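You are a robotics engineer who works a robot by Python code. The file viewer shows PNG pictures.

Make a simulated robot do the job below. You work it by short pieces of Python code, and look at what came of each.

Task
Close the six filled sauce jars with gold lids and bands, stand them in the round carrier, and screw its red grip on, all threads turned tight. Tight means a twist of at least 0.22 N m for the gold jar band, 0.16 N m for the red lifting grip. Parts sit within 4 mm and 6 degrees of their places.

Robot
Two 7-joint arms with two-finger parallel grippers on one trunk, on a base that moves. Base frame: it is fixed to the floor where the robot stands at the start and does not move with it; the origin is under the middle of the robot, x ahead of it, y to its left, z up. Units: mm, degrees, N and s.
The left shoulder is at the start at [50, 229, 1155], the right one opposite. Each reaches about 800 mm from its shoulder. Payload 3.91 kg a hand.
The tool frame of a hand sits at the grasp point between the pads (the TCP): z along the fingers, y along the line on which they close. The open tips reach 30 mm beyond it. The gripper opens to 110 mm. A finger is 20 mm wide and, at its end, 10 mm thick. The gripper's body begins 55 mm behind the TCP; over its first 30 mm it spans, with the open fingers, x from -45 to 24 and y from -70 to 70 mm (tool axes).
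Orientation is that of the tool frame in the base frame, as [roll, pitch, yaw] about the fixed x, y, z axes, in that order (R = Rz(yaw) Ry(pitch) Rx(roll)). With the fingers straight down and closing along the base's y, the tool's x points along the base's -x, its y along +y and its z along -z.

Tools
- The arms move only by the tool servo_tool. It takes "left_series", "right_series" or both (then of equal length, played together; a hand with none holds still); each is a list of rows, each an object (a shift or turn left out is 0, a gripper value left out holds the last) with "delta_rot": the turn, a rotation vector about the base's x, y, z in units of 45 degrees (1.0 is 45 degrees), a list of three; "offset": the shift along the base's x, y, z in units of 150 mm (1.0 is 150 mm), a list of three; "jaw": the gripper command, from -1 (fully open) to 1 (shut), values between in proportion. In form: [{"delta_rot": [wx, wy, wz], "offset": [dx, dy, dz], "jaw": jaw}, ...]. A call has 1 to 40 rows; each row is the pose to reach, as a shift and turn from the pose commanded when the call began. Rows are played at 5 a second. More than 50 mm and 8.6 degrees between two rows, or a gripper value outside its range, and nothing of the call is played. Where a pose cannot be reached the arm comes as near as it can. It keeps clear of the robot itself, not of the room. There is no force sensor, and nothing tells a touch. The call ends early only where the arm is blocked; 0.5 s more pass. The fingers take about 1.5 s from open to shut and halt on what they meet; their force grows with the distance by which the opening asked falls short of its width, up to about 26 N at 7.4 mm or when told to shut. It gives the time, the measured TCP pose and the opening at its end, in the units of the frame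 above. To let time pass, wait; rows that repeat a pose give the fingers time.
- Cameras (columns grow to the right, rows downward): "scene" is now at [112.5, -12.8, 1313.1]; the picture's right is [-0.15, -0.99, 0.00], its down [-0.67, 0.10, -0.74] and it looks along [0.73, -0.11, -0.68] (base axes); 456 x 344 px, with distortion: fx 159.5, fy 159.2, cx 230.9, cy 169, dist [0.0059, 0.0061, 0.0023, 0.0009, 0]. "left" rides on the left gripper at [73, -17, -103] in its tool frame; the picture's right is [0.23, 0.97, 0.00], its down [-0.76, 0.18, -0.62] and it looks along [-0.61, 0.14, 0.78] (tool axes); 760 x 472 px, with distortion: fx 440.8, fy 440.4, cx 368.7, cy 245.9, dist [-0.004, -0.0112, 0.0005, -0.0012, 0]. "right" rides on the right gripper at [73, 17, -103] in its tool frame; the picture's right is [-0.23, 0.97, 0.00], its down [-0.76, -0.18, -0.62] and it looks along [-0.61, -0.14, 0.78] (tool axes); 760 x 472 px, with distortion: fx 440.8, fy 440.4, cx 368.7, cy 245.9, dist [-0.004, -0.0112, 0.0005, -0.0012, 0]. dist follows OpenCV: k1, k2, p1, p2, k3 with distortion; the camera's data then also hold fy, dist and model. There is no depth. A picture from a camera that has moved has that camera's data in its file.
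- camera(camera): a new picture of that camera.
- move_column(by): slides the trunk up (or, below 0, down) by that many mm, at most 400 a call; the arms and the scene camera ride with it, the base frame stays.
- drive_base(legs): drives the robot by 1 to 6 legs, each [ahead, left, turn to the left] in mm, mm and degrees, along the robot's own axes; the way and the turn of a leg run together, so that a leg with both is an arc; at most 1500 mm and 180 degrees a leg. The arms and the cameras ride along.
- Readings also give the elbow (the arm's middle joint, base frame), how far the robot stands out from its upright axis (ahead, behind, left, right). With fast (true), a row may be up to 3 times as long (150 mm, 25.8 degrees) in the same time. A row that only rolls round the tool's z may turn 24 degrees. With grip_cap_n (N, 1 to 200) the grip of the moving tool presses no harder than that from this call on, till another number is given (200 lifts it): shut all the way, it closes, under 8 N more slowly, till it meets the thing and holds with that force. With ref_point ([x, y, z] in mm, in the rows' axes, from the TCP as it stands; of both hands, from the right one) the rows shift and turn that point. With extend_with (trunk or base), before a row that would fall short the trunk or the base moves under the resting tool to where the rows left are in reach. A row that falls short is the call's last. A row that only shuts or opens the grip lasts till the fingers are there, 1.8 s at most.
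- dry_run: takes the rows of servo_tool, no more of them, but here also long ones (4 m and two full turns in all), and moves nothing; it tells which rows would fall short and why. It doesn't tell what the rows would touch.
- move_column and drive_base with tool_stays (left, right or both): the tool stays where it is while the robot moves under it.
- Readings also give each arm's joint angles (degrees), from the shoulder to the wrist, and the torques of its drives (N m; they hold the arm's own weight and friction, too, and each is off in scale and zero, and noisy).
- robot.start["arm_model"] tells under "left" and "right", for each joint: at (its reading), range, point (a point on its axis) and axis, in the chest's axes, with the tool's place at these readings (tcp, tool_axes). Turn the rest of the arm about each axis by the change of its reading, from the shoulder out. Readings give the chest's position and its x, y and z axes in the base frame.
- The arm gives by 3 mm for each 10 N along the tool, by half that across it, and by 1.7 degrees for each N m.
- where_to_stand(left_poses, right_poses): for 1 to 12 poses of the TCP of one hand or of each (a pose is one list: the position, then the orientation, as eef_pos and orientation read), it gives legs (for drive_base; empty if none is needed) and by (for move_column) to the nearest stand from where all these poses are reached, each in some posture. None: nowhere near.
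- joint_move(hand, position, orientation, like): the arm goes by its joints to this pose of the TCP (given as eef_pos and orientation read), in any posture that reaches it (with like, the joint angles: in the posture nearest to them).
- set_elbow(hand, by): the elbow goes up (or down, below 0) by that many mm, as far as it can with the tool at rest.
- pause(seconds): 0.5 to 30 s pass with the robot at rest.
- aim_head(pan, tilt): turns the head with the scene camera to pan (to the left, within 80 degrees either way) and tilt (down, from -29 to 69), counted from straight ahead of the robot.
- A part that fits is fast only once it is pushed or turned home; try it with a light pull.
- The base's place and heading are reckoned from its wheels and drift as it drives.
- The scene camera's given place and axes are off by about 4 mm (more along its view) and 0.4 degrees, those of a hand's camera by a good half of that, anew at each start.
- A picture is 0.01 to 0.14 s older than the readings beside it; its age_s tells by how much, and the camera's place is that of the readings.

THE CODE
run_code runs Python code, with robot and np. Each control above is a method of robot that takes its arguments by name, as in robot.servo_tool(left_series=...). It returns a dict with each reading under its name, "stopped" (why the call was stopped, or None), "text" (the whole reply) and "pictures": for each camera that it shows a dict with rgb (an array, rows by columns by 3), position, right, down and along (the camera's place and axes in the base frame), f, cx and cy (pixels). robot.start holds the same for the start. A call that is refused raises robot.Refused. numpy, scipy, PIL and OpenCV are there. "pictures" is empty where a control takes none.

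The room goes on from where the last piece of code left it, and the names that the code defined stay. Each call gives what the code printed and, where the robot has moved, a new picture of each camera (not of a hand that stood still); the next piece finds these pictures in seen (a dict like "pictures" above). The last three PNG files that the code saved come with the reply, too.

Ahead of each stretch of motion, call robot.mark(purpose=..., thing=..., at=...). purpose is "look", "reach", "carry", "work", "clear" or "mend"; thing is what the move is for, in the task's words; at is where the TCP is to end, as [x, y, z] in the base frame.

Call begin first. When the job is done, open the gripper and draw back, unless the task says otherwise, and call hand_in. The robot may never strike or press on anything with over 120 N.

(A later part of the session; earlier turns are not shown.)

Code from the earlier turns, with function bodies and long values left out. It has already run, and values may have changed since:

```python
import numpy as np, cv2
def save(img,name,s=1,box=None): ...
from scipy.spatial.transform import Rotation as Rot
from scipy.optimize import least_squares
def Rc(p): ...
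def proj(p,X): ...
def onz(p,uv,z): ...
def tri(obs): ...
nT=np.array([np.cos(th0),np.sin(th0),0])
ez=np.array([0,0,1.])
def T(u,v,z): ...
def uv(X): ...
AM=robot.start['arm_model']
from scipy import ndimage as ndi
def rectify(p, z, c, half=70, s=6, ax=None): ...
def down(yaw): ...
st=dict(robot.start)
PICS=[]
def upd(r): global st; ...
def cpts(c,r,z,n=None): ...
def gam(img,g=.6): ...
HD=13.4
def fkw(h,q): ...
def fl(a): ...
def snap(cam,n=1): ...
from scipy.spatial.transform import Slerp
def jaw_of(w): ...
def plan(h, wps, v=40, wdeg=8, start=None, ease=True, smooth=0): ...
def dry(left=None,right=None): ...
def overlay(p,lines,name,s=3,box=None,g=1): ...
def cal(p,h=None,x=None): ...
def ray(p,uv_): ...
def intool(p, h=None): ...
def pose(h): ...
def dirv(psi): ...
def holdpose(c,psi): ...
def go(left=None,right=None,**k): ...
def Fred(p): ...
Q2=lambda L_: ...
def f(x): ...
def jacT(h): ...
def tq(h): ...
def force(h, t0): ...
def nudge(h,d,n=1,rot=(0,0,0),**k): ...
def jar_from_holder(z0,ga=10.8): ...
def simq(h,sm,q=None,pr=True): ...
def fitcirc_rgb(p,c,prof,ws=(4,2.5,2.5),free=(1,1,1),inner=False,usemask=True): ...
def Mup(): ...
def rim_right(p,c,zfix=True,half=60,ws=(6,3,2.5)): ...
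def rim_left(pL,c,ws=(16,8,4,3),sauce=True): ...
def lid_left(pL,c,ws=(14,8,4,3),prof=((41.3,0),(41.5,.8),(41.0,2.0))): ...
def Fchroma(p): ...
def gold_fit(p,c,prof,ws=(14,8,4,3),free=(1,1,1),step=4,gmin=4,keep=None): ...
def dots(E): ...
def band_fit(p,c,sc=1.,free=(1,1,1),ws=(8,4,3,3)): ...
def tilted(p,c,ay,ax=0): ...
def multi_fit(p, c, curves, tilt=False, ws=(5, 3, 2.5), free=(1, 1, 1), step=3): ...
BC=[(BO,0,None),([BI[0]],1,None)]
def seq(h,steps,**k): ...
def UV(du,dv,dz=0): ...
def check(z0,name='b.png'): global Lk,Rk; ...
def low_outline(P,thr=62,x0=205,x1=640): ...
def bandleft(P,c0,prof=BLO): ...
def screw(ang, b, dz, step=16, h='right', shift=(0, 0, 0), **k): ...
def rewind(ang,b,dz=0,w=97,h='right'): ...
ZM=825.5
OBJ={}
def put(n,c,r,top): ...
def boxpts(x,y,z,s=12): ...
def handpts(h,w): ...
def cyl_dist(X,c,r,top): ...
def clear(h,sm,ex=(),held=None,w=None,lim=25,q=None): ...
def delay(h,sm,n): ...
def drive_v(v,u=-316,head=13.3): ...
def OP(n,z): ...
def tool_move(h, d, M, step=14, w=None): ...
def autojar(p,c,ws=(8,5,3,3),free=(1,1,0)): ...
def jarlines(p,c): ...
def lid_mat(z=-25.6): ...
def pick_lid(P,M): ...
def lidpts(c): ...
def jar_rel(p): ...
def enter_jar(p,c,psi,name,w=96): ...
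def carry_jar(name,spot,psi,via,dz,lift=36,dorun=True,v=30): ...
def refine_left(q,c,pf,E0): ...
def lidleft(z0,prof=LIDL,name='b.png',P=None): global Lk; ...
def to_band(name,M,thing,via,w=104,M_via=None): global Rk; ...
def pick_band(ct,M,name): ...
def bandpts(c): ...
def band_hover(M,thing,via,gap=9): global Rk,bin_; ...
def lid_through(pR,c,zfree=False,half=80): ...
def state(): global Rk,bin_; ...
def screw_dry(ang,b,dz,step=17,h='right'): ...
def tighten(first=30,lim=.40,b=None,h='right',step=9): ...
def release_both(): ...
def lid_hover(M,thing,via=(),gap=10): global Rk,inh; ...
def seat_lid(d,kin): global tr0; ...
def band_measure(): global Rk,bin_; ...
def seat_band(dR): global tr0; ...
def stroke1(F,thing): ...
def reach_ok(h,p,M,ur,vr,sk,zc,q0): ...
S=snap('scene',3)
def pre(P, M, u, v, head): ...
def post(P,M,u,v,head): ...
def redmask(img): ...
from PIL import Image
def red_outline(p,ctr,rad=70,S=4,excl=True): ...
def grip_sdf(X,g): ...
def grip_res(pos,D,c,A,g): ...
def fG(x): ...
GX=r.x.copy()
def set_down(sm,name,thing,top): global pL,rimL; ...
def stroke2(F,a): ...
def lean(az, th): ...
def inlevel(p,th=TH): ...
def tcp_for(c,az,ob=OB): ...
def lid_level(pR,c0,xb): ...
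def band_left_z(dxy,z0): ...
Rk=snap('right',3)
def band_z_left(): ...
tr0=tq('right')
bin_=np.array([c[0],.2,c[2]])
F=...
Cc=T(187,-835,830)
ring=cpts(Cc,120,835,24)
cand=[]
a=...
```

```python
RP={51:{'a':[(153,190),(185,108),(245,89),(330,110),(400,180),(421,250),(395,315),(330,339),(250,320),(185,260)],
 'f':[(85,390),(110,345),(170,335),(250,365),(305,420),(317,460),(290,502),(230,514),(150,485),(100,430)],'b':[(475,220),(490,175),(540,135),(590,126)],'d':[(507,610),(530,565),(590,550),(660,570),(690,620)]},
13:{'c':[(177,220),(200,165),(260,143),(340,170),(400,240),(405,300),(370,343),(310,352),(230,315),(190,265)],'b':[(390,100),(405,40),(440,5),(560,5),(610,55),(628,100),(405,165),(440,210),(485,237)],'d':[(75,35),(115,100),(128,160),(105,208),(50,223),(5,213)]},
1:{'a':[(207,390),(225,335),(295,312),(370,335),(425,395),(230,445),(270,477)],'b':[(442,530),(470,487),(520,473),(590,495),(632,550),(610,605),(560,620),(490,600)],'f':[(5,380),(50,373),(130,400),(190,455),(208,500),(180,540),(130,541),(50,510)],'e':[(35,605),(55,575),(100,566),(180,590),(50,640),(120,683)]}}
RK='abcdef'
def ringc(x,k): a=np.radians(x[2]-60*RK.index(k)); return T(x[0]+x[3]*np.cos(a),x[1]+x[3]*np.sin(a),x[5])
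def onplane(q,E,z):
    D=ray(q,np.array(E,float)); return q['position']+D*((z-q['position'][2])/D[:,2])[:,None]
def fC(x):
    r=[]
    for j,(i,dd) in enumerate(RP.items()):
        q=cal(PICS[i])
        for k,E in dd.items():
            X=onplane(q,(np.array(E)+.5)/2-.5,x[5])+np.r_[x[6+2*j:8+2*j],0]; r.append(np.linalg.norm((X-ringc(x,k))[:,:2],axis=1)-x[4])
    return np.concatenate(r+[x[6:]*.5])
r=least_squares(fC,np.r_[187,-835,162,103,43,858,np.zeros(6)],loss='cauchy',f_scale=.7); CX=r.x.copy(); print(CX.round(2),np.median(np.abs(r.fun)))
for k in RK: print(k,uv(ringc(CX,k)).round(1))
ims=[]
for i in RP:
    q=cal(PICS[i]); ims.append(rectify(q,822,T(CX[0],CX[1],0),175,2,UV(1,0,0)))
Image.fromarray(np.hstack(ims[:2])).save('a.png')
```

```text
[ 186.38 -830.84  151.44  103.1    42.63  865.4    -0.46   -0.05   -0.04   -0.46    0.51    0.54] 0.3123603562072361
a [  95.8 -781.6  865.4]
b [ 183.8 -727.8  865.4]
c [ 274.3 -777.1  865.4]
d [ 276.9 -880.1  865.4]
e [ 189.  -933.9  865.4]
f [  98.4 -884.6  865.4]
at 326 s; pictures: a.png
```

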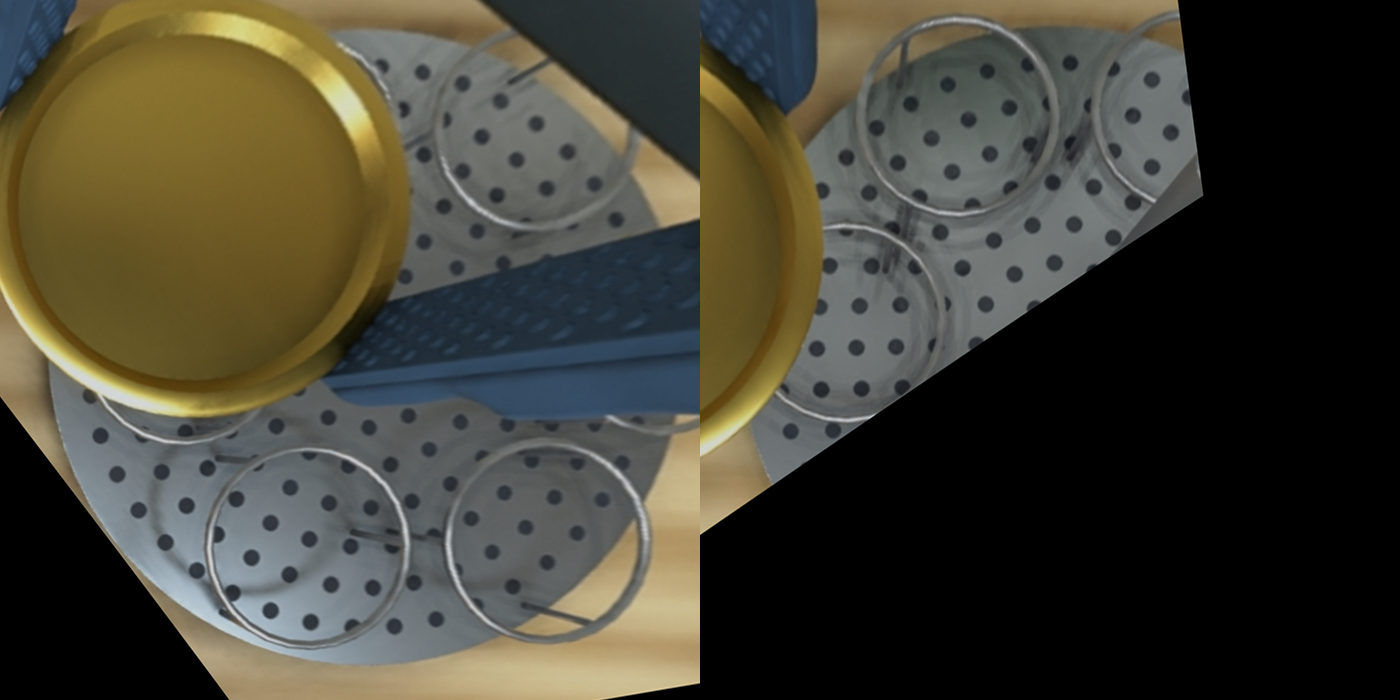

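```python
def holes(q,z,c,half=165,s=3):
    im=rectify(q,z,c,half,s,UV(1,0,0)).astype(np.float32); g=np.log(im.mean(2)+8)
    resp=cv2.GaussianBlur(g,(0,0),5.5*s)-cv2.GaussianBlur(g,(0,0),1.6*s)
    mx=(resp==ndi.maximum_filter(resp,int(8*s)))&(resp>.22); out=[]
    yy,xx=np.mgrid[-7*s:7*s+1,-7*s:7*s+1]; rr=np.hypot(yy,xx)/s
    for y,x in zip(*np.nonzero(mx)):
        if min(y,x)<7*s or max(y,x)>=g.shape[0]-7*s-1: continue
        w=g[y-7*s:y+7*s+1,x-7*s:x+7*s+1]; ringv=w[(rr>5.5)&(rr<7)]; core=w[rr<2.5]; dk=np.median(ringv)-core.mean()
        if dk<.35 or np.percentile(ringv,90)-np.percentile(ringv,6)>.5*dk or core.std()>.2*dk: continue
        col=im[y,x]
        if col[0]>col[2]*1.15: continue
        m=np.clip((np.median(ringv)-w)/dk-.25,0,.5)*(rr<6); cy,cx=(m*yy).sum()/m.sum(),(m*xx).sum()/m.sum()
        out.append(np.r_[c[:2],z]+UV(half-(y+cy)/s,half-(x+cx)/s))
    return np.array(out).reshape(-1,3)
HB={}
for i in RP:
    q=cal(PICS[i]); X=holes(q,822,T(CX[0],CX[1],0)); HB[i]=(q,proj(q,X)); print(i,len(X))
def polar(X,c): d=np.array([uv(x)[:2] for x in X])-c; return np.hypot(*d.T),np.degrees(np.arctan2(d[:,1],d[:,0]))%360
for i,(q,E) in HB.items():
    r_,a_=polar(onplane(q,E,822),CX[:2]); o=np.lexsort((a_,(r_/10).round())); print(i,[(round(r_[k],1),round(a_[k],1)) for k in o].__repr__().replace('np.float64',''))
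```

```text
51 56
13 38
1 76
51 [((35.4), (161.8)), ((39.7), (193.5)), ((43.8), (221.6)), ((52.7), (135.6)), ((60.5), (199.3)), ((63.3), (218.5)), ((74.8), (156.3)), ((65.7), (237.0)), ((67.4), (307.7)), ((65.6), (325.8)), ((77.1), (172.1)), ((79.4), (187.6)), ((83.5), (216.9)), ((93.7), (142.4)), ((87.0), (244.6)), ((87.2), (313.3)), ((85.8), (327.0)), ((95.1), (155.2)), ((96.6), (167.7)), ((103.5), (215.7)), ((104.9), (227.2)), ((104.6), (339.4)), ((112.2), (122.7)), ((112.8), (133.5)), ((114.8), (154.5)), ((106.5), (316.6)), ((116.2), (164.9)), ((117.5), (175.3)), ((119.2), (185.4)), ((120.2), (195.3)), ((123.2), (215.1)), ((124.5), (224.7)), ((132.0), (108.8)), ((132.0), (118.0)), ((132.6), (127.0)), ((133.3), (136.0)), ((134.7), (154.1)), ((125.7), (234.3)), ((127.2), (309.5)), ((126.3), (318.9)), ((125.4), (328.4)), ((136.1), (163.0)), ((137.3), (171.7)), ((139.7), (189.1)), ((141.1), (197.7)), ((143.2), (214.6)), ((144.6), (222.9)), ((144.6), (337.2)), ((143.5), (345.4)), ((145.5), (231.1)), ((146.3), (239.3)), ((147.9), (296.2)), ((147.7), (304.2)), ((147.2), (312.4)), ((146.6), (320.6)), ((145.5), (329.0))]
13 [((42.1), (25.2)), ((39.7), (54.5)), ((43.7), (357.3)), ((63.2), (8.2)), ((61.8), (27.2)), ((60.2), (46.9)), ((64.1), (349.3)), ((80.8), (43.0)), ((78.3), (73.1)), ((77.2), (88.7)), ((84.4), (345.2)), ((84.0), (359.2)), ((102.8), (17.1)), ((101.9), (28.9)), ((97.9), (76.9)), ((97.0), (89.2)), ((96.4), (101.5)), ((104.8), (331.0)), ((105.2), (342.2)), ((123.1), (9.6)), ((122.4), (19.6)), ((121.6), (29.3)), ((120.8), (39.1)), ((120.0), (48.9)), ((116.8), (89.6)), ((116.3), (99.7)), ((124.5), (331.0)), ((124.4), (340.7)), ((143.3), (12.7)), ((142.5), (21.1)), ((141.6), (29.5)), ((141.2), (38.0)), ((140.3), (46.6)), ((139.2), (54.9)), ((136.0), (107.3)), ((144.5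), (339.5)), ((143.9), (347.2)), ((144.0), (356.1))]
1 [((42.5), (16.7)), ((36.8), (45.8)), ((54.6), (61.8)), ((51.5), (84.5)), ((52.6), (179.6)), ((61.9), (21.4)), ((58.5), (41.8)), ((55.8), (201.2)), ((59.5), (221.8)), ((63.4), (241.0)), ((65.3), (3.0)), ((73.7), (69.8)), ((71.5), (86.5)), ((71.9), (171.9)), ((74.5), (188.4)), ((84.0), (9.6)), ((81.7), (24.0)), ((76.0), (54.2)), ((82.3), (233.9)), ((94.8), (61.7)), ((93.1), (74.5)), ((91.3), (87.5)), ((90.4), (154.5)), ((91.3), (167.4)), ((85.0), (248.0)), ((87.3), (261.9)), ((88.7), (342.0)), ((86.8), (355.5)), ((103.7), (13.7)), ((96.7), (49.4)), ((97.1), (205.5)), ((99.3), (217.6)), ((101.5), (229.5)), ((114.1), (66.8)), ((112.5), (77.6)), ((111.1), (88.2)), ((109.7), (98.6)), ((109.4), (109.9)), ((108.8), (120.8)), ((108.9), (131.8)), ((109.9), (153.7)), ((111.0), (164.5)), ((114.3), (186.0)), ((107.3), (263.7)), ((109.4), (274.8)), ((108.9), (340.1)), ((119.4), (36.2)), ((115.7), (56.5)), ((115.2), (196.2)), ((117.1), (206.7)), ((118.9), (216.6)), ((120.9), (226.6)), ((122.7), (236.3)), ((124.5), (246.0)), ((131.3), (88.6)), ((130.2), (97.9)), ((129.6), (107.0)), ((129.0), (116.2)), ((128.9), (125.5)), ((129.0), (134.8)), ((129.4), (144.1)), ((130.7), (162.5)), ((131.9), (171.6)), ((132.9), (180.7)), ((134.3), (189.6)), ((128.8), (274.1)), ((138.2), (44.2)), ((136.5), (52.9)), ((135.9), (198.5)), ((137.4), (207.2)), ((140.8), (224.4)), ((142.4), (232.9)), ((143.8), (241.3)), ((145.1), (249.5)), ((148.9), (273.7)), ((149.4), (282.0))]
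at 326 s; pictures: none, as the robot has not moved
```

```python
def holemodel(phi,dr): return np.array([[k*dr*np.cos(np.radians(phi+60*j/k)),k*dr*np.sin(np.radians(phi+60*j/k))] for k in range(1,8) for j in range(6*k)])
def UVs(X): return np.c_[X@nT-456,X@np.cross(ez,nT)]+(uv(np.zeros(3))[:2]-[-456,0])
print(UVs(T(10,20,0)[None]))
def fH(x,pr=False):
    r=[]
    for j,(i,(q,E)) in enumerate(HB.items()):
        X=UVs(onplane(q,E,x[4]))-x[:2]+x[5+2*j:7+2*j]; Hm=holemodel(x[2],x[3]); d=X[:,None]-Hm[None]; k=np.linalg.norm(d,axis=2).argmin(1); r.append(d[np.arange(len(X)),k].ravel())
    return np.concatenate(r+[x[5:]*.5])
best=None
for zp in (826,830,834,838):
    for ph in (30,31.5):
        r=least_squares(fH,np.r_[CX[:2],ph,19.7,zp,np.zeros(6)],loss='cauchy',f_scale=.7)
        if best is None or r.cost<best.cost: best=r
print(best.x.round(2),np.median(np.abs(best.fun)),np.percentile(np.abs(best.fun),95)); HX=best.x.copy()
```

```text
[[10. 20.]]
[ 187.14 -832.81   31.39   19.5   830.07    0.21    0.32   -0.41   -1.69    0.18    0.42] 0.13763485822344634 0.40030389547066747
at 326 s; pictures: none, as the robot has not moved
```

```python
def fR(y):
    r=[]
    for j,(i,dd) in enumerate(RP.items()):
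        q=cal(PICS[i]); x=np.r_[HX[:2],HX[2]+120+y[3],y[0],y[1],y[2]]
        for k,E in dd.items():
            X=onplane(q,(np.array(E)+.5)/2-.5,y[2])+UV(*HX[5+2*j:7+2*j]); r.append(np.linalg.norm((X-ringc(x,k))[:,:2],axis=1)-y[1])
    return np.concatenate(r)
r=least_squares(fR,[103,42.6,865,0],loss='cauchy',f_scale=.7); print(r.x,np.median(np.abs(r.fun))); RR,Rr_,RH=r.x[0],r.x[1],r.x[2]-HX[4]
CP=np.array([HX[0],HX[1],HX[2],HX[4]])   # u, v, turn, plate height
def seatc(k,cp=None):
    cp=CP if cp is None else cp; a=np.radians(cp[2]+120-60*RK.index(k)); return T(cp[0]+RR*np.cos(a),cp[1]+RR*np.sin(a),cp[3])
def carfit(q,cp=None,pr=True):
    cp=CP if cp is None else cp; X=holes(q,cp[3],T(cp[0],cp[1],0)); X=X[np.linalg.norm(UVs(X)-cp[:2],axis=1)<143]; E=proj(q,X)
    def f(x):
        Y=UVs(onplane(q,E,x[3]))-x[:2]; d=Y[:,None]-holemodel(x[2],HX[3])[None]; k=np.linalg.norm(d,axis=2).argmin(1); return np.r_[d[np.arange(len(Y)),k].ravel(),(x[3]-cp[3])*.1,(x[2]-cp[2])*.3]
    r=min([least_squares(f,cp+[a,b,0,0],loss='cauchy',f_scale=.5) for a in (-3,0,3) for b in (-3,0,3)],key=lambda r:r.cost)
    if pr: print('carrier',r.x.round(2),len(E),'holes, res',np.median(np.abs(r.fun)).round(2),(np.abs(r.fun)>1).sum())
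    return r.x
for i in RP: carfit(cal(PICS[i]))
for k in RK: print(k,uv(seatc(k)).round(1))
put('post',T(CP[0],CP[1],0),9,983); put('carrier',T(CP[0],CP[1],0),150,867)
qR0=[95,30,-86,90,-85,97,0]
for vr in (-290,-305,-320,-440,-455):
    out=[]
    for nm,P in [(k,seatc(k)+ez*138) for k in RK]+[(k,OP(k,964)) for k in 'BEDCF']:
        e=max(reach_ok('right',P+ez*dz,down(HD+60),-316,vr,0,1200,qR0)[0] for dz in (0,140)); q=reach_ok('right',P,down(HD+60),-316,vr,0,1200,qR0)[1]
        out.append(f'{nm}:{e:.0f}/{q[3]:.0f}/{q[1]:.0f}')
    print(vr,' '.join(out))
```

```text
[103.77  42.95 863.08  -0.  ] 0.4757732439728244
carrier [ 186.93 -832.83   31.36  830.48] 55 holes, res 0.11 0
carrier [ 187.13 -830.91   31.37  830.86] 37 holes, res 0.09 0
carrier [ 187.29 -833.56   31.43  829.59] 74 holes, res 0.1 0
a [  96.  -783.1  830.1]
b [ 184.6 -729.1  830.1]
c [ 275.7 -778.8  830.1]
d [ 278.2 -882.5  830.1]
e [ 189.7 -936.6  830.1]
f [  98.6 -886.9  830.1]
-290 a:0/93/81 b:0/78/63 c:0/27/39 d:37/8/37 e:11/8/46 f:0/71/80 B:0/55/-11 E:0/81/14 D:0/93/35 C:0/104/59 F:0/51/33
-305 a:0/95/81 b:0/80/63 c:0/33/41 d:31/8/36 e:3/16/49 f:0/75/81 B:0/50/-15 E:0/79/11 D:0/93/33 C:0/104/57 F:0/52/32
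-320 a:0/97/80 b:0/82/62 c:0/38/42 d:25/8/35 e:0/30/55 f:0/78/81 B:0/45/-19 E:0/77/9 D:0/92/31 C:0/104/55 F:0/52/31
-440 a:0/110/71 b:0/91/52 c:0/57/40 d:0/41/41 e:0/67/63 f:0/99/79 B:76/51/-20 E:0/50/-15 D:0/79/11 C:0/102/37 F:0/51/18
-455 a:0/111/70 b:0/91/50 c:0/59/39 d:0/44/42 e:0/70/63 f:0/101/78 B:87/52/-20 E:1/44/-19 D:0/76/8 C:0/101/35 F:0/50/16
at 326 s; pictures: none, as the robot has not moved
```

```python
qL0=[90,30,-90,60,-90,-90,0]
pg=T(GX[0],GX[1],ZM+24+22)
for zc in (1170,1200):
  for sk in (0,3):
    for vr in (-310,-325):
        out=[]
        for nm,P,dzs in [(k,seatc(k)+ez*132,(0,60)) for k in 'ce']+[(k,OP(k,958),(0,150)) for k in 'BF']:
            rs=[reach_ok('right',P+ez*dz,down(HD+60),-317,vr,sk,zc,qR0) for dz in dzs]
            out.append(f'{nm}:{max(r[0] for r in rs):.0f}/q4 {min(r[1][3] for r in rs):.0f}/q2 {min(r[1][1] for r in rs):.0f}/q6 {max(r[1][5] for r in rs):.0f}')
        e,q=reach_ok('left',pg,down(HD+GX[2]),-317,vr,sk,zc,qL0)
        print(zc,sk,vr,' '.join(out),'| grip',round(e),q.round())
print(st['left_joint angles'])
```

```text
1170 0 -310 c:0/q4 34/q2 41/q6 94 e:0/q4 21/q2 51/q6 94 B:0/q4 41/q2 -19/q6 101 F:0/q4 45/q2 28/q6 103 | grip 0 [  56.   18.  -23.   51.   30. -102. -102.]
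1170 0 -325 c:0/q4 39/q2 41/q6 94 e:0/q4 32/q2 56/q6 95 B:6/q4 40/q2 -20/q6 97 F:0/q4 45/q2 27/q6 103 | grip 0 [  56.   20.  -22.   50.   30. -101. -104.]
1170 3 -310 c:0/q4 41/q2 48/q6 95 e:0/q4 30/q2 59/q6 95 B:0/q4 47/q2 -13/q6 101 F:0/q4 51/q2 34/q6 104 | grip 0 [  59.   13.  -22.   45.   26. -100. -104.]
1170 3 -325 c:0/q4 45/q2 48/q6 95 e:0/q4 38/q2 62/q6 95 B:0/q4 42/q2 -17/q6 101 F:0/q4 52/q2 33/q6 104 | grip 0 [  59.   14.  -22.   44.   26.  -99. -106.]
1200 0 -310 c:0/q4 34/q2 40/q6 91 e:0/q4 21/q2 51/q6 91 B:0/q4 44/q2 -17/q6 98 F:0/q4 48/q2 30/q6 100 | grip 0 [  54.   18.  -23.   48.   29.  -97. -103.]
1200 0 -325 c:0/q4 38/q2 41/q6 91 e:0/q4 32/q2 55/q6 91 B:3/q4 41/q2 -20/q6 95 F:0/q4 49/q2 28/q6 100 | grip 0 [  55.   19.  -22.   47.   29.  -97. -105.]
1200 3 -310 c:0/q4 41/q2 48/q6 91 e:0/q4 29/q2 59/q6 91 B:0/q4 50/q2 -12/q6 98 F:0/q4 54/q2 36/q6 101 | grip 0 [  58.   12.  -22.   41.   25.  -95. -106.]
1200 3 -325 c:0/q4 45/q2 48/q6 91 e:0/q4 37/q2 62/q6 91 B:0/q4 45/q2 -16/q6 98 F:0/q4 54/q2 35/q6 101 | grip 0 [  58.   13.  -21.   40.   25.  -95. -107.]
[57.7, 28.4, -88.8, 115.4, -17.9, -56.3, -97.2]
at 326 s; pictures: none, as the robot has not moved
```

```python
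B6=(-317,-318,16.4); psi=-30; pl,Ml=pose('left')
def mid(Ma,Mb,t): return Slerp([0,1],Rot.from_matrix([Ma,Mb]))(t).as_matrix()
for yw in (GX[2],GX[2]-180):
    pk,Mpk=pre(T(GX[0]-15,GX[1],1010),down(HD+yw),*B6); pk=pk-ez*90+ez*30
    smL=plan('left',[(pl-74*dirv(psi)+ez*26,None,102,24),(T(150,110,965),mid(Ml,Mpk,.15),90,40),(T(235,215,975),mid(Ml,Mpk,.55),70,40),(pk,Mpk,60,40)],smooth=1)
    print(yw,len(smL),uv(pk)); qs=simq('left',smL)
    for q,e in qs[::3]: print('  ',q.round(),round(e,1),uv(fkw('left',q)[2][3]).round())
    clear('left',smL,lim=40); dry(left=smL)
```

```text
72.74639568321405 21 [285.8  286.91 950.  ]
sim end [  83.   32.  -65.   57.   73. -105.  -88.] max err 0.0 elb [   8.  379. 1070.]
   [ 58.  29. -89. 118. -18. -58. -98.] 0.0 [-27. 366. 944.]
   [ 57.  37. -89. 132. -17. -63. -99.] 0.0 [-47. 404. 954.]
   [ 65.  51. -80. 137.   7. -65. -96.] 0.0 [ -73.  461. 1007.]
   [ 71.  53. -73. 128.  32. -73. -93.] 0.0 [ -70.  466. 1034.]
   [ 76.  50. -68. 113.  51. -82. -92.] 0.0 [ -54.  456. 1049.]
   [ 79.  44. -66.  94.  63. -92. -89.] 0.0 [ -31.  433. 1056.]
   [  82.   36.  -65.   70.   71. -101.  -87.] 0.0 [  -4.  399. 1064.]
sim end [  83.   31.  -64.   57.   72. -105.  -88.] max err 0.0 elb [   8.  378. 1069.]
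left clearance {'peg1': (16.3, 'hand', 0), 'peg2': (37.8, 'hand', 0), 'B': (31.1, 'hand', 0), 'A': (5.4, 'hand', 4), 'bench': (36.8, 'hand', 0)}
every row is in reach
-107.25360431678595 20 [285.8  286.91 950.  ]
sim end [ 122.   37. -144.  108.   49.  -42. -169.] max err 192.6 elb [ -41.  409. 1216.]
   [ 58.  29. -89. 118. -18. -58. -98.] 0.0 [-27. 365. 944.]
   [ 57.  37. -89. 131. -18. -63. -99.] 0.0 [-46. 402. 953.]
   [  77.   59.  -91.  134.   13.  -40. -115.] 0.0 [ -91.  486. 1052.]
   [ 131.   51. -144.  118.   80.   -9. -169.] 0.4 [-101.  466. 1215.]
   [ 131.   47. -144.  113.   70.  -20. -169.] 71.7 [ -87.  450. 1226.]
   [ 128.   42. -144.  111.   60.  -30. -169.] 130.6 [ -66.  430. 1227.]
   [ 123.   38. -144.  109.   51.  -40. -169.] 184.0 [ -44.  412. 1218.]
sim end [ 122.   37. -144.  108.   49.  -42. -169.] max err 192.6 elb [ -41.  409. 1216.]
left clearance {'peg1': (16.2, 'hand', 0), 'peg2': (37.7, 'hand', 0), 'B': (30.9, 'hand', 0), 'A': (5.6, 'hand', 0), 'bench': (36.7, 'hand', 0)}
left hand would fall short: row 11, 12, 13, 14, 15, 16, 17, 18, 19, 20 (row 11: joint 7 at its end (1 is at the shoulder); short by 21.0 mm and 7.0 degrees; another posture of the arm reaches the last pose; with extend_with the robot looks for a place from which the rows are in reach)
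at 326 s; pictures: scene
```

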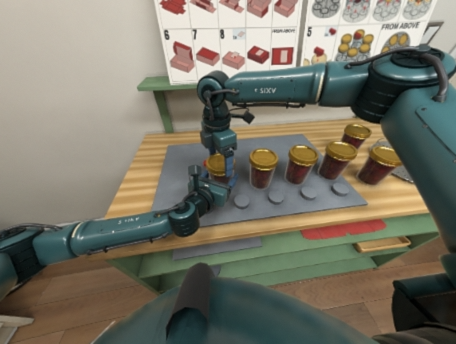

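```python
robot.mark(purpose='clear',thing='closed sauce jar',at=fl(T(286,287,950)))
upd(robot.servo_tool(left_series=[{'jaw':jaw_of(102)}],right_series=[{'jaw':1}],grip_cap_n=200)); print(st['left_opening'],st['right_opening'],tq('right'))
def held_band(c0):
    global Rk
    Rk=snap('right',3); pR=intool(Rk)
    fits=[multi_fit(pR,np.array(c0)+[dx,0,dz],BC,True,ws=(5,3,2.5)) for dx,dz in ((0,0),(0,-3),(0,3),(2.5,0),(-2.5,0))]; x,e,_=min(fits,key=lambda f:f[1][1]-.0003*f[1][0]); print('band in hand',x,e); return x
xb=held_band(bin_); t_rest=tq('right')
pl,Ml=pose('left'); pr,Mr=pose('right'); yw=GX[2]
pk,Mpk=pre(T(GX[0]-15,GX[1],950),down(HD+yw),*B6)
smL=plan('left',[(pl-76*dirv(psi)+ez*26,None,102,24),(T(150,110,965),mid(Ml,Mpk,.15),90,40),(T(235,215,975),mid(Ml,Mpk,.55),70,40),(pk,Mpk,60,40)],smooth=1)
smR=delay('right',plan('right',[(pr+ez*8,None,None,4),(pr+ez*58,down(HD-45),None,12)],smooth=1,start=(pr,Mr)),7)
dry(smL,smR);
```

```text
102.4 86.5 [15.11  0.74  5.55 -1.77  0.19  0.12 -0.07]
band in hand [  0.46   0.19 -30.71   0.39] (499, 0.14)
every row is in reach
at 327 s; pictures: scene, left
```

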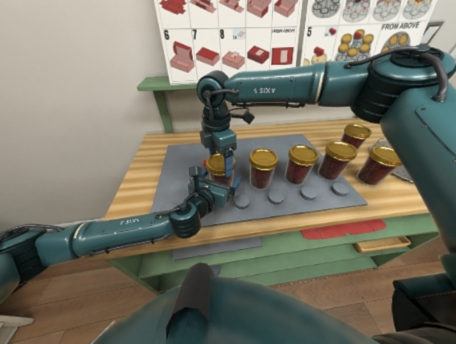

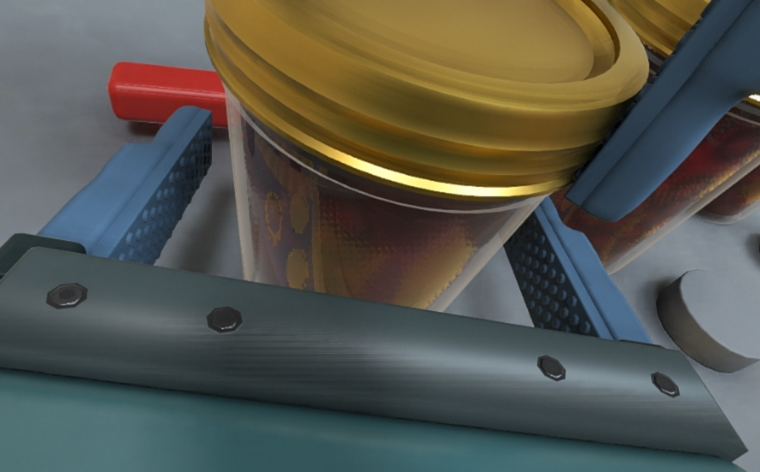

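```python
robot.mark(purpose='carry',thing='closed sauce jar',at=fl(seatc('e')+ez*137))
go(smL,smR); print('F',force('right',t_rest)); xb=held_band(xb[:3]); OBJ.pop('A')
```

```text
left at [289.9 286.5 950.5] err [4.1 0.5 0.5] [-0.1  0.3 -0. ] open 60.3 q [83.3, 30.7, -64.3, 55.4, 72.2, -105.0, -88.6] tq [15.49, 1.98, 5.72, 3.48, -0.04, -0.01, -0.13] elb [  13.  372. 1072.]
right at [ 170.2  -37.5 1019.6] err [-1.5  0.1 -1. ] [-0.   0.3 -0.4] open 86.5 q [110.3, 16.7, -97.9, 81.4, -70.3, 91.3, 109.0] tq [18.85, 1.31, 7.2, -2.44, 0.0, 0.03, -0.02] elb [  21. -298. 1200.]
F [-1.    0.09 -6.81]
band in hand [  0.33   0.28 -30.93   0.77] (503, 0.14)
at 332 s; pictures: scene, right, left
```

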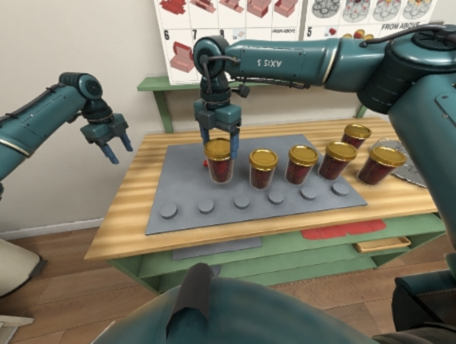

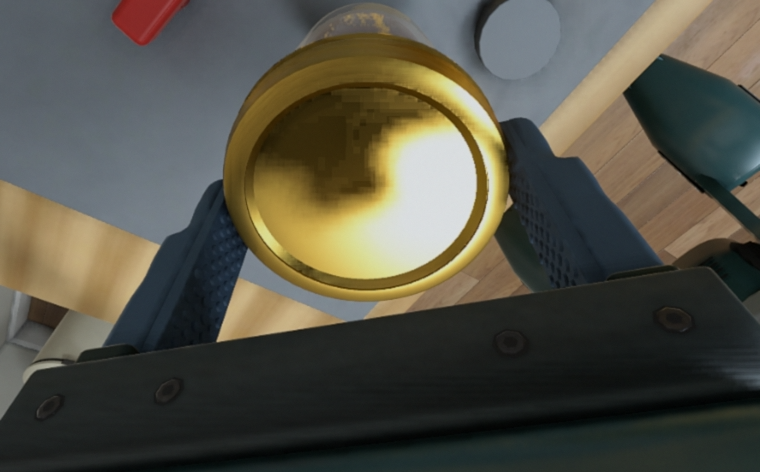

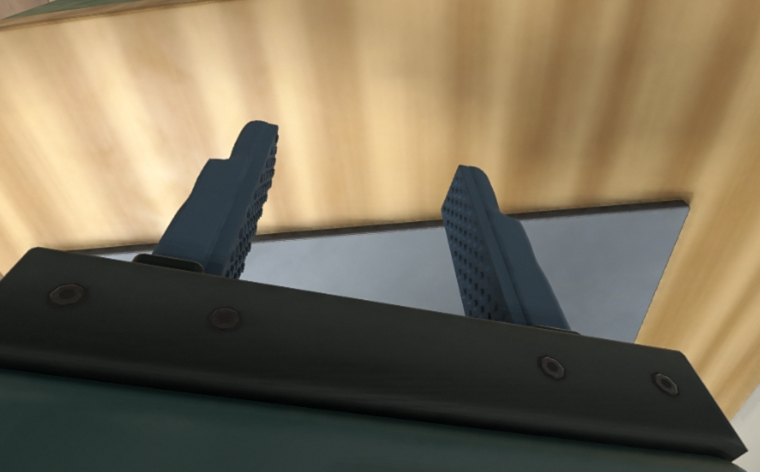

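```python
S2=snap('scene',3); save(S2['rgb'],'a.png',3)
X=tri([(S,np.array([121.5,272.5])/3-.33),(S2,np.array([138.5,107.5]))]); print(X if isinstance(X,tuple) else uv(X))
try: print(uv(X[0]))
except Exception: pass
```

```text
(array([ 826.93,  434.24, 1050.2 ]), [array([ 1.9, 10.4]), array([-0. , -9.4])])
[ 449.05  230.78 1050.2 ]
at 332 s; pictures: a.png
```

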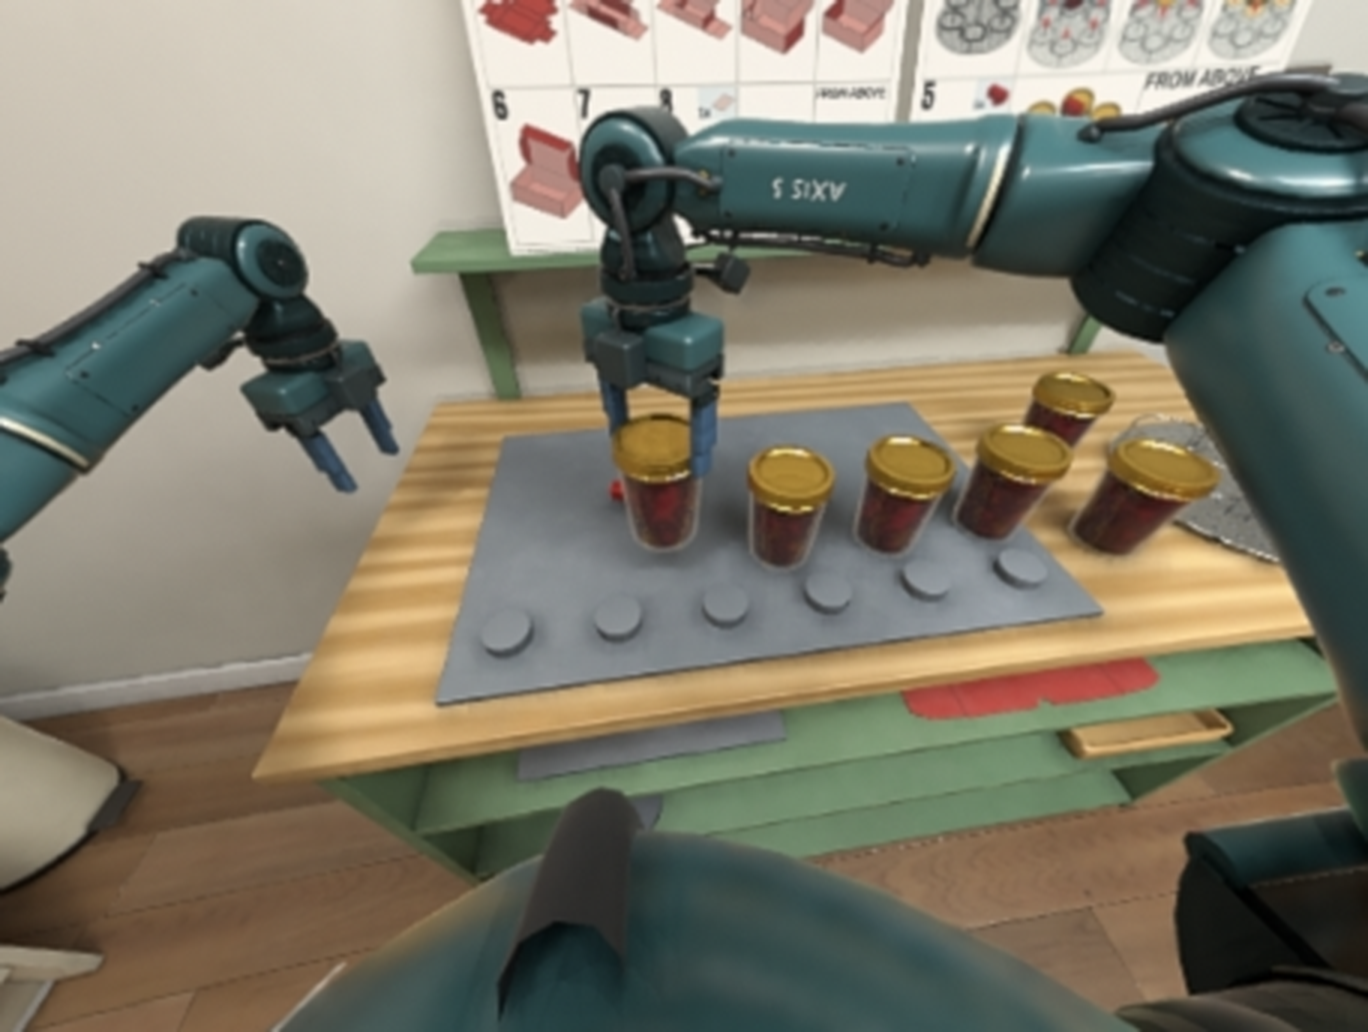

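```python
X=tri([(S,np.array([121.5,272.5])/3-.33),(S2,np.array([413,264])/3-.33)]); print(uv(X[0]),X[1])
print(uv(onz(S,np.array([1066,226])/3-.33,X[0][2])))
```

```text
[ 469.01  228.7  1078.6 ] [array([-0.3, -0.4]), array([0.1, 0.4])]
[ 509.49 -979.77 1078.6 ]
at 332 s; pictures: none, as the robot has not moved
```

```python
upd(robot.move_column(by=92)); print(st['chest position'],uv(pose('right')[0]),uv(pose('left')[0]))
if pose('right')[0][2]>1103:
    drive_v(B6[1],u=B6[0],head=B6[2]); print(uv(pose('right')[0]),uv(pose('left')[0]))
xb=held_band(xb[:3])
```

```text
[137.6, 34.9, 1186.6] [ 170.8   -38.86 1110.24] [ 289.43  286.07 1042.35]
base [-320.5 -331.3] 15.8 chest [207.5, -291.9, 1187.1]
[ 164.22 -351.42 1111.58] [ 270.33  -22.71 1041.88]
band in hand [  0.58   0.23 -30.77   0.06] (521, 0.12)
at 345 s; pictures: scene, right, left
```

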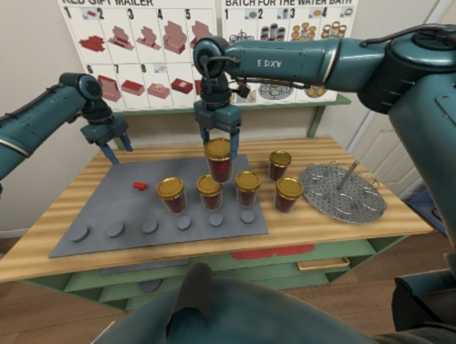

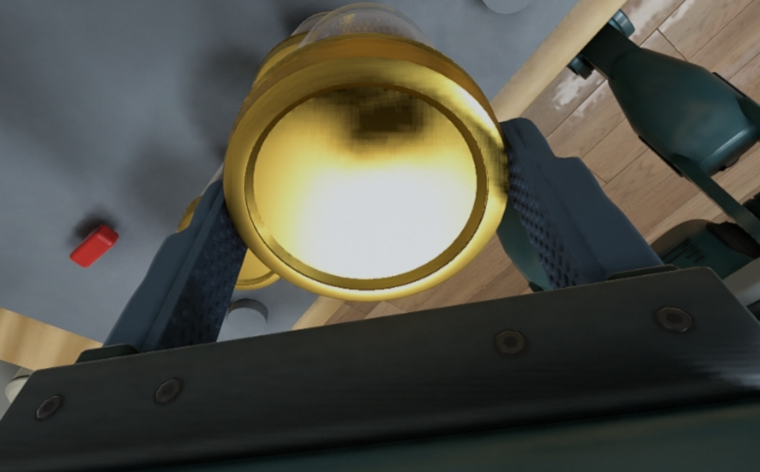

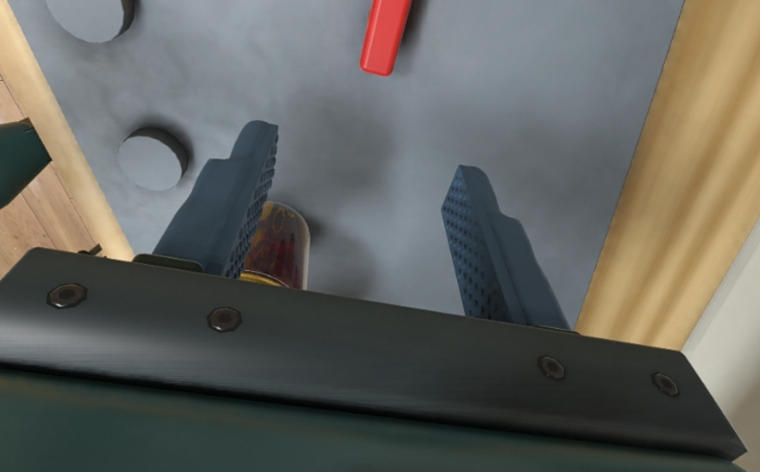

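```python
BB=106.3   # band's lower edge above the jar's foot
def jarpts(xb):
    c=np.array([xb[0],0,0.]); return np.vstack([cpts(c,r_,-xb[2]+BB-z_,20) for r_,z_ in ((36,0),(20,0),(38.5,33),(41,70),(44,100),(45,BB),(45,BB+18))])
def over(k,yaw,gap,cp=None): return seatc(k,cp)+ez*(BB-xb[2]+gap)-down(HD+yaw)@np.array([xb[0],0,0])
pr,Mr=pose('right'); YAW={'e':1.4,'b':1.4,'c':-58.6,'f':-58.6,'a':61.4,'d':61.4}
M=down(HD+YAW['e']); tg=over('e',YAW['e'],52); print(uv(tg))
sm=plan('right',[(T(125,-640,1108),down(HD-20),None,38),(T(88,-830,1070),down(HD-5),None,36),(T(135,-925,1040),M,None,30),(tg,M,None,22)],smooth=1.3)
clear('right',sm,held=jarpts(xb),lim=45); print(len(sm)); 
dry(right=sm+plan('right',[(over('e',YAW['e'],-2),M,None,14)],start=sm[-1][:2]))
Mb=down(HD+YAW['c']); dry(right=plan('right',[(OP('B',1111),Mb,None),(OP('B',958),Mb,None)]));
```

```text
[ 189.08 -936.57 1019.15]
sim end [  99.   61. -104.   38.  -82.   90.  -22.] max err 0.0 elb [ -85. -813. 1209.]
right clearance {'D': (20.2, 'held', 4), 'E': (21.4, 'held', 0), 'C': (24.2, 'held', 8), 'post': (37.9, 'held', 15), 'carrier': (15.1, 'held', 21)}
22
every row is in reach
every row is in reach
at 345 s; pictures: scene
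```

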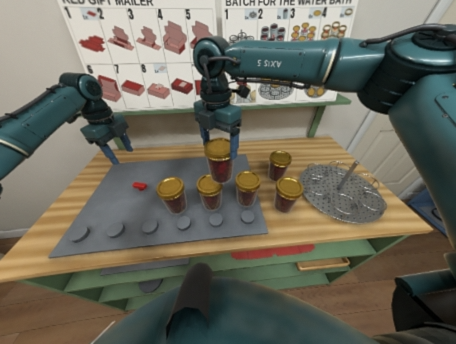

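```python
robot.mark(purpose='carry',thing='closed sauce jar',at=fl(over('e',YAW['e'],0)))
go(right=sm); xb=held_band(xb[:3]); q=cal(Rk); cp=carfit(q)
def ringlines(q,cp): return [(proj(q,cpts(seatc(k,cp),Rr_,cp[3]+RH)),(0,255,0)) for k in RK if ((cpts(seatc(k,cp),Rr_,cp[3]+RH)-q['position'])@np.array(q['along'])).min()>60]
foot=q['tcp_c']+q['M_c']@np.array([xb[0],0,BB-xb[2]])
overlay(q,ringlines(q,cp)+[(proj(q,cpts(foot,36,foot[2])),(255,0,0))],'a.png',2,None,.8); print('foot - seat',uv(foot)-uv(seatc('e',cp)))
```

```text
right at [ 188.  -936.  1020.8] err [-1.2  0.3  1.7] [0.1 0.2 0.2] open 86.7 q [98.3, 61.1, -102.2, 38.9, -83.6, 90.1, -21.9] tq [15.84, -2.54, 4.9, -1.09, 0.07, 0.05, -0.04] elb [ -90. -811. 1207.]
band in hand [  0.62   0.26 -30.76   0.1 ] (513, 0.11)
carrier [ 179.44 -833.66   31.    832.22] 21 holes, res 0.1 0
foot - seat [ 6.15  2.07 52.41]
at 351 s; pictures: scene, right, a.png
```

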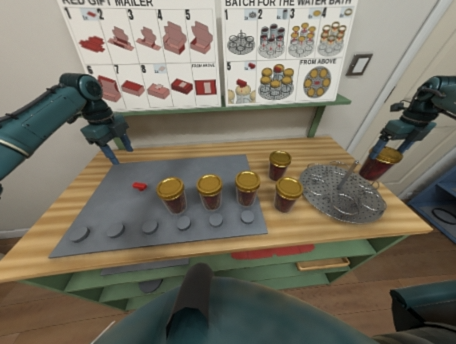

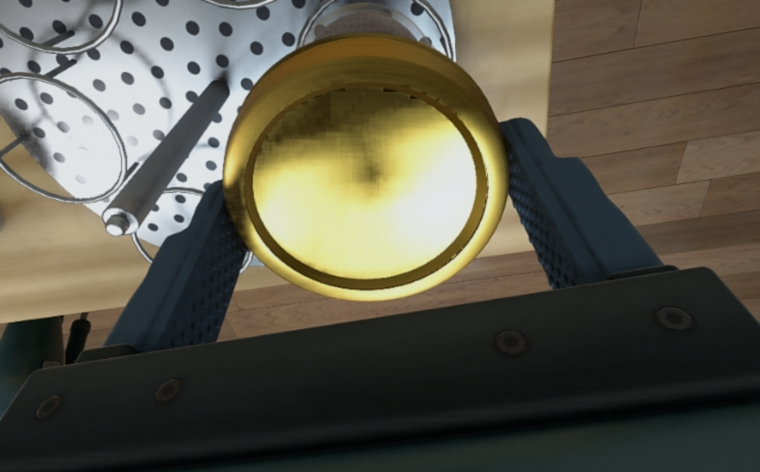

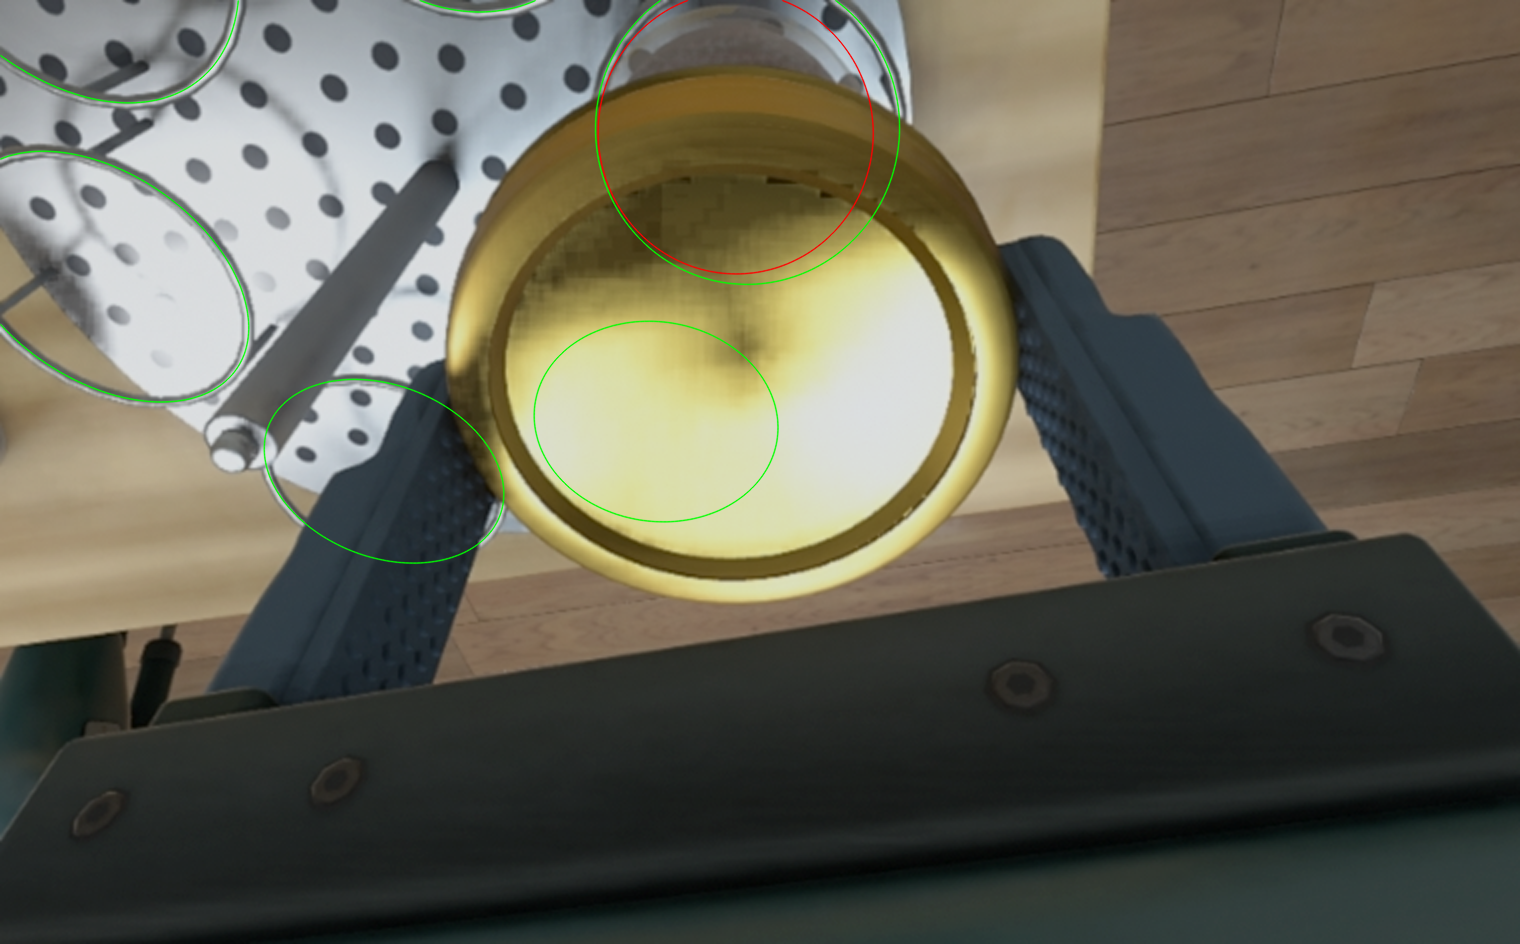

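```python
PE0=Rk
overlay(q,ringlines(q,cp)+[(proj(q,cpts(foot,33.5,foot[2])),(255,0,0))],'a.png',6,(270,0,480,90),.8)
p_=cal(PICS[[i for i,p in enumerate(PICS) if p['cam']=='right'][-2]]); f_=p_['tcp_c']+p_['M_c']@np.array([xb[0],0,BB-xb[2]])
overlay(p_,[(proj(p_,cpts(f_,33.5,f_[2])),(255,0,0))],'b.png',6,(270,0,480,90),.8)
```

```text
at 351 s; pictures: a.png, b.png
```

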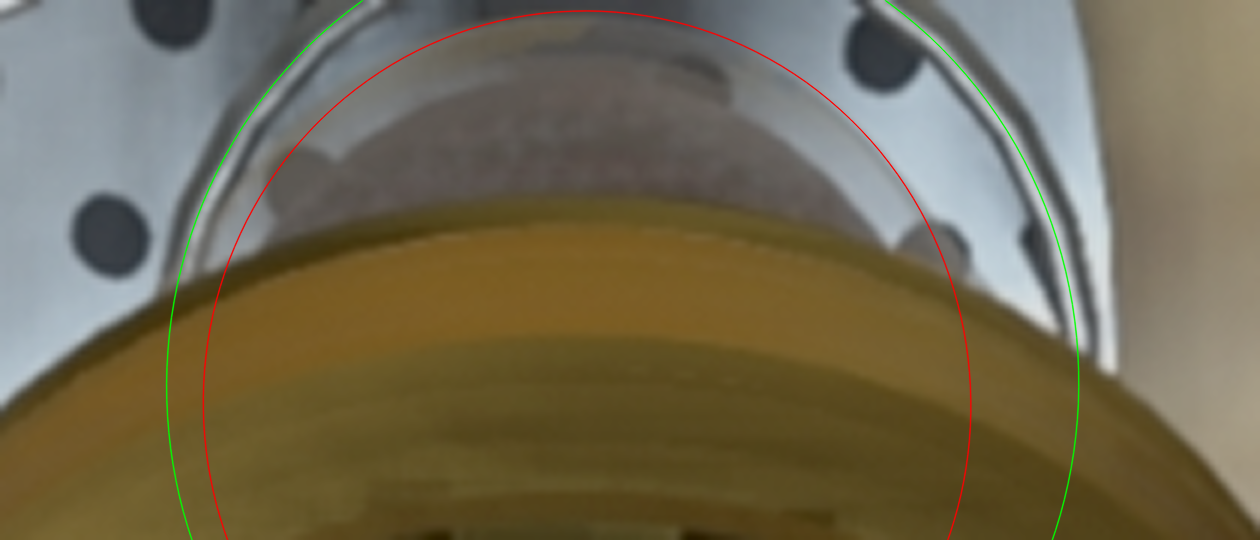

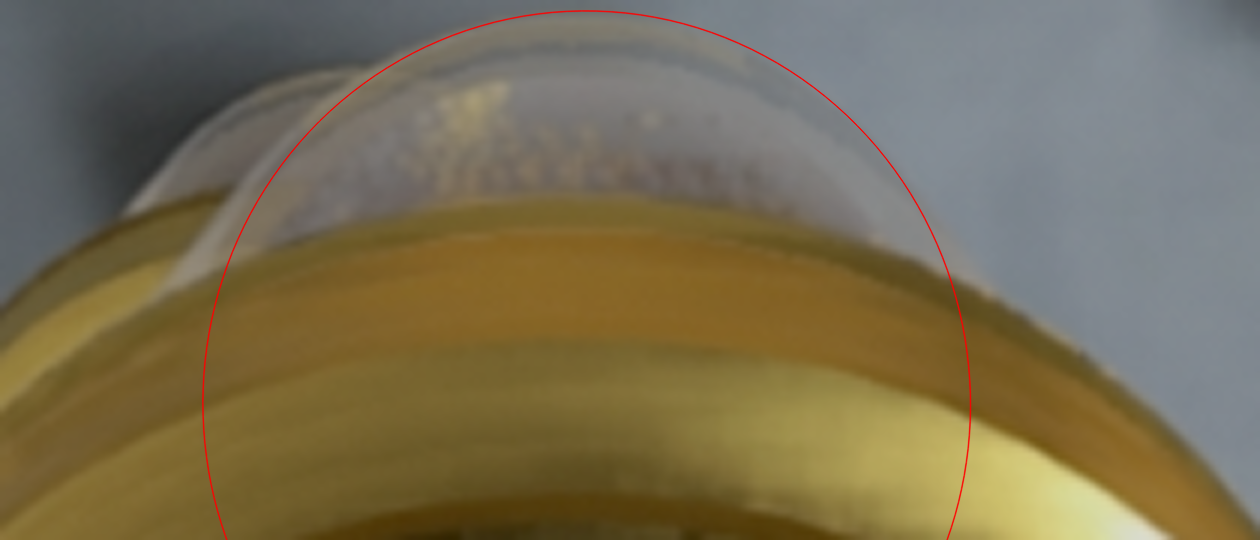

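```python
def seat_meas(k,cp0,show=True):
    global xb,cp
    xb=held_band(xb[:3]); q=cal(Rk); cp=carfit(q,cp0); foot=q['tcp_c']+q['M_c']@np.array([xb[0],0,BB-xb[2]]); d=foot-seatc(k,cp)
    if show: overlay(q,ringlines(q,cp)+[(proj(q,cpts(foot,33.5,foot[2])),(255,0,0))],'a.png',1.6,None,.8)
    print('foot - seat',(uv(d)-uv(np.zeros(3))).round(1)); return d
def lower_in(d,to=8):
    global tr0
    h=d[2]-to; dd=-d*[1,1,0]; tr0=tq('right')
    seq('right',[dd*.45-ez*h*.06,dd*.9-ez*h*.2,dd-ez*h*.42,dd-ez*h*.66,dd-ez*h*.87,dd-ez*h]); print('F',force('right',tr0).round(1))
d=foot-seatc('e',cp); CP=cp.copy(); lower_in(d); d=seat_meas('e',CP)
```

```text
right at [ 183.6 -937.2  975.7] eul [-179.9    0.2   15. ] open 87.1 tq [15.15, -0.41, 4.87, -0.98, -0.01, 0.03, 0.04]
F [0.5 0.8 0.8]
band in hand [  0.76   0.26 -30.55   0.05] (497, 0.13)
carrier [ 180.23 -833.17   30.92  830.65] 21 holes, res 0.11 0
foot - seat [ 1.9 -0.   7.8]
at 353 s; pictures: scene, right, a.png
```

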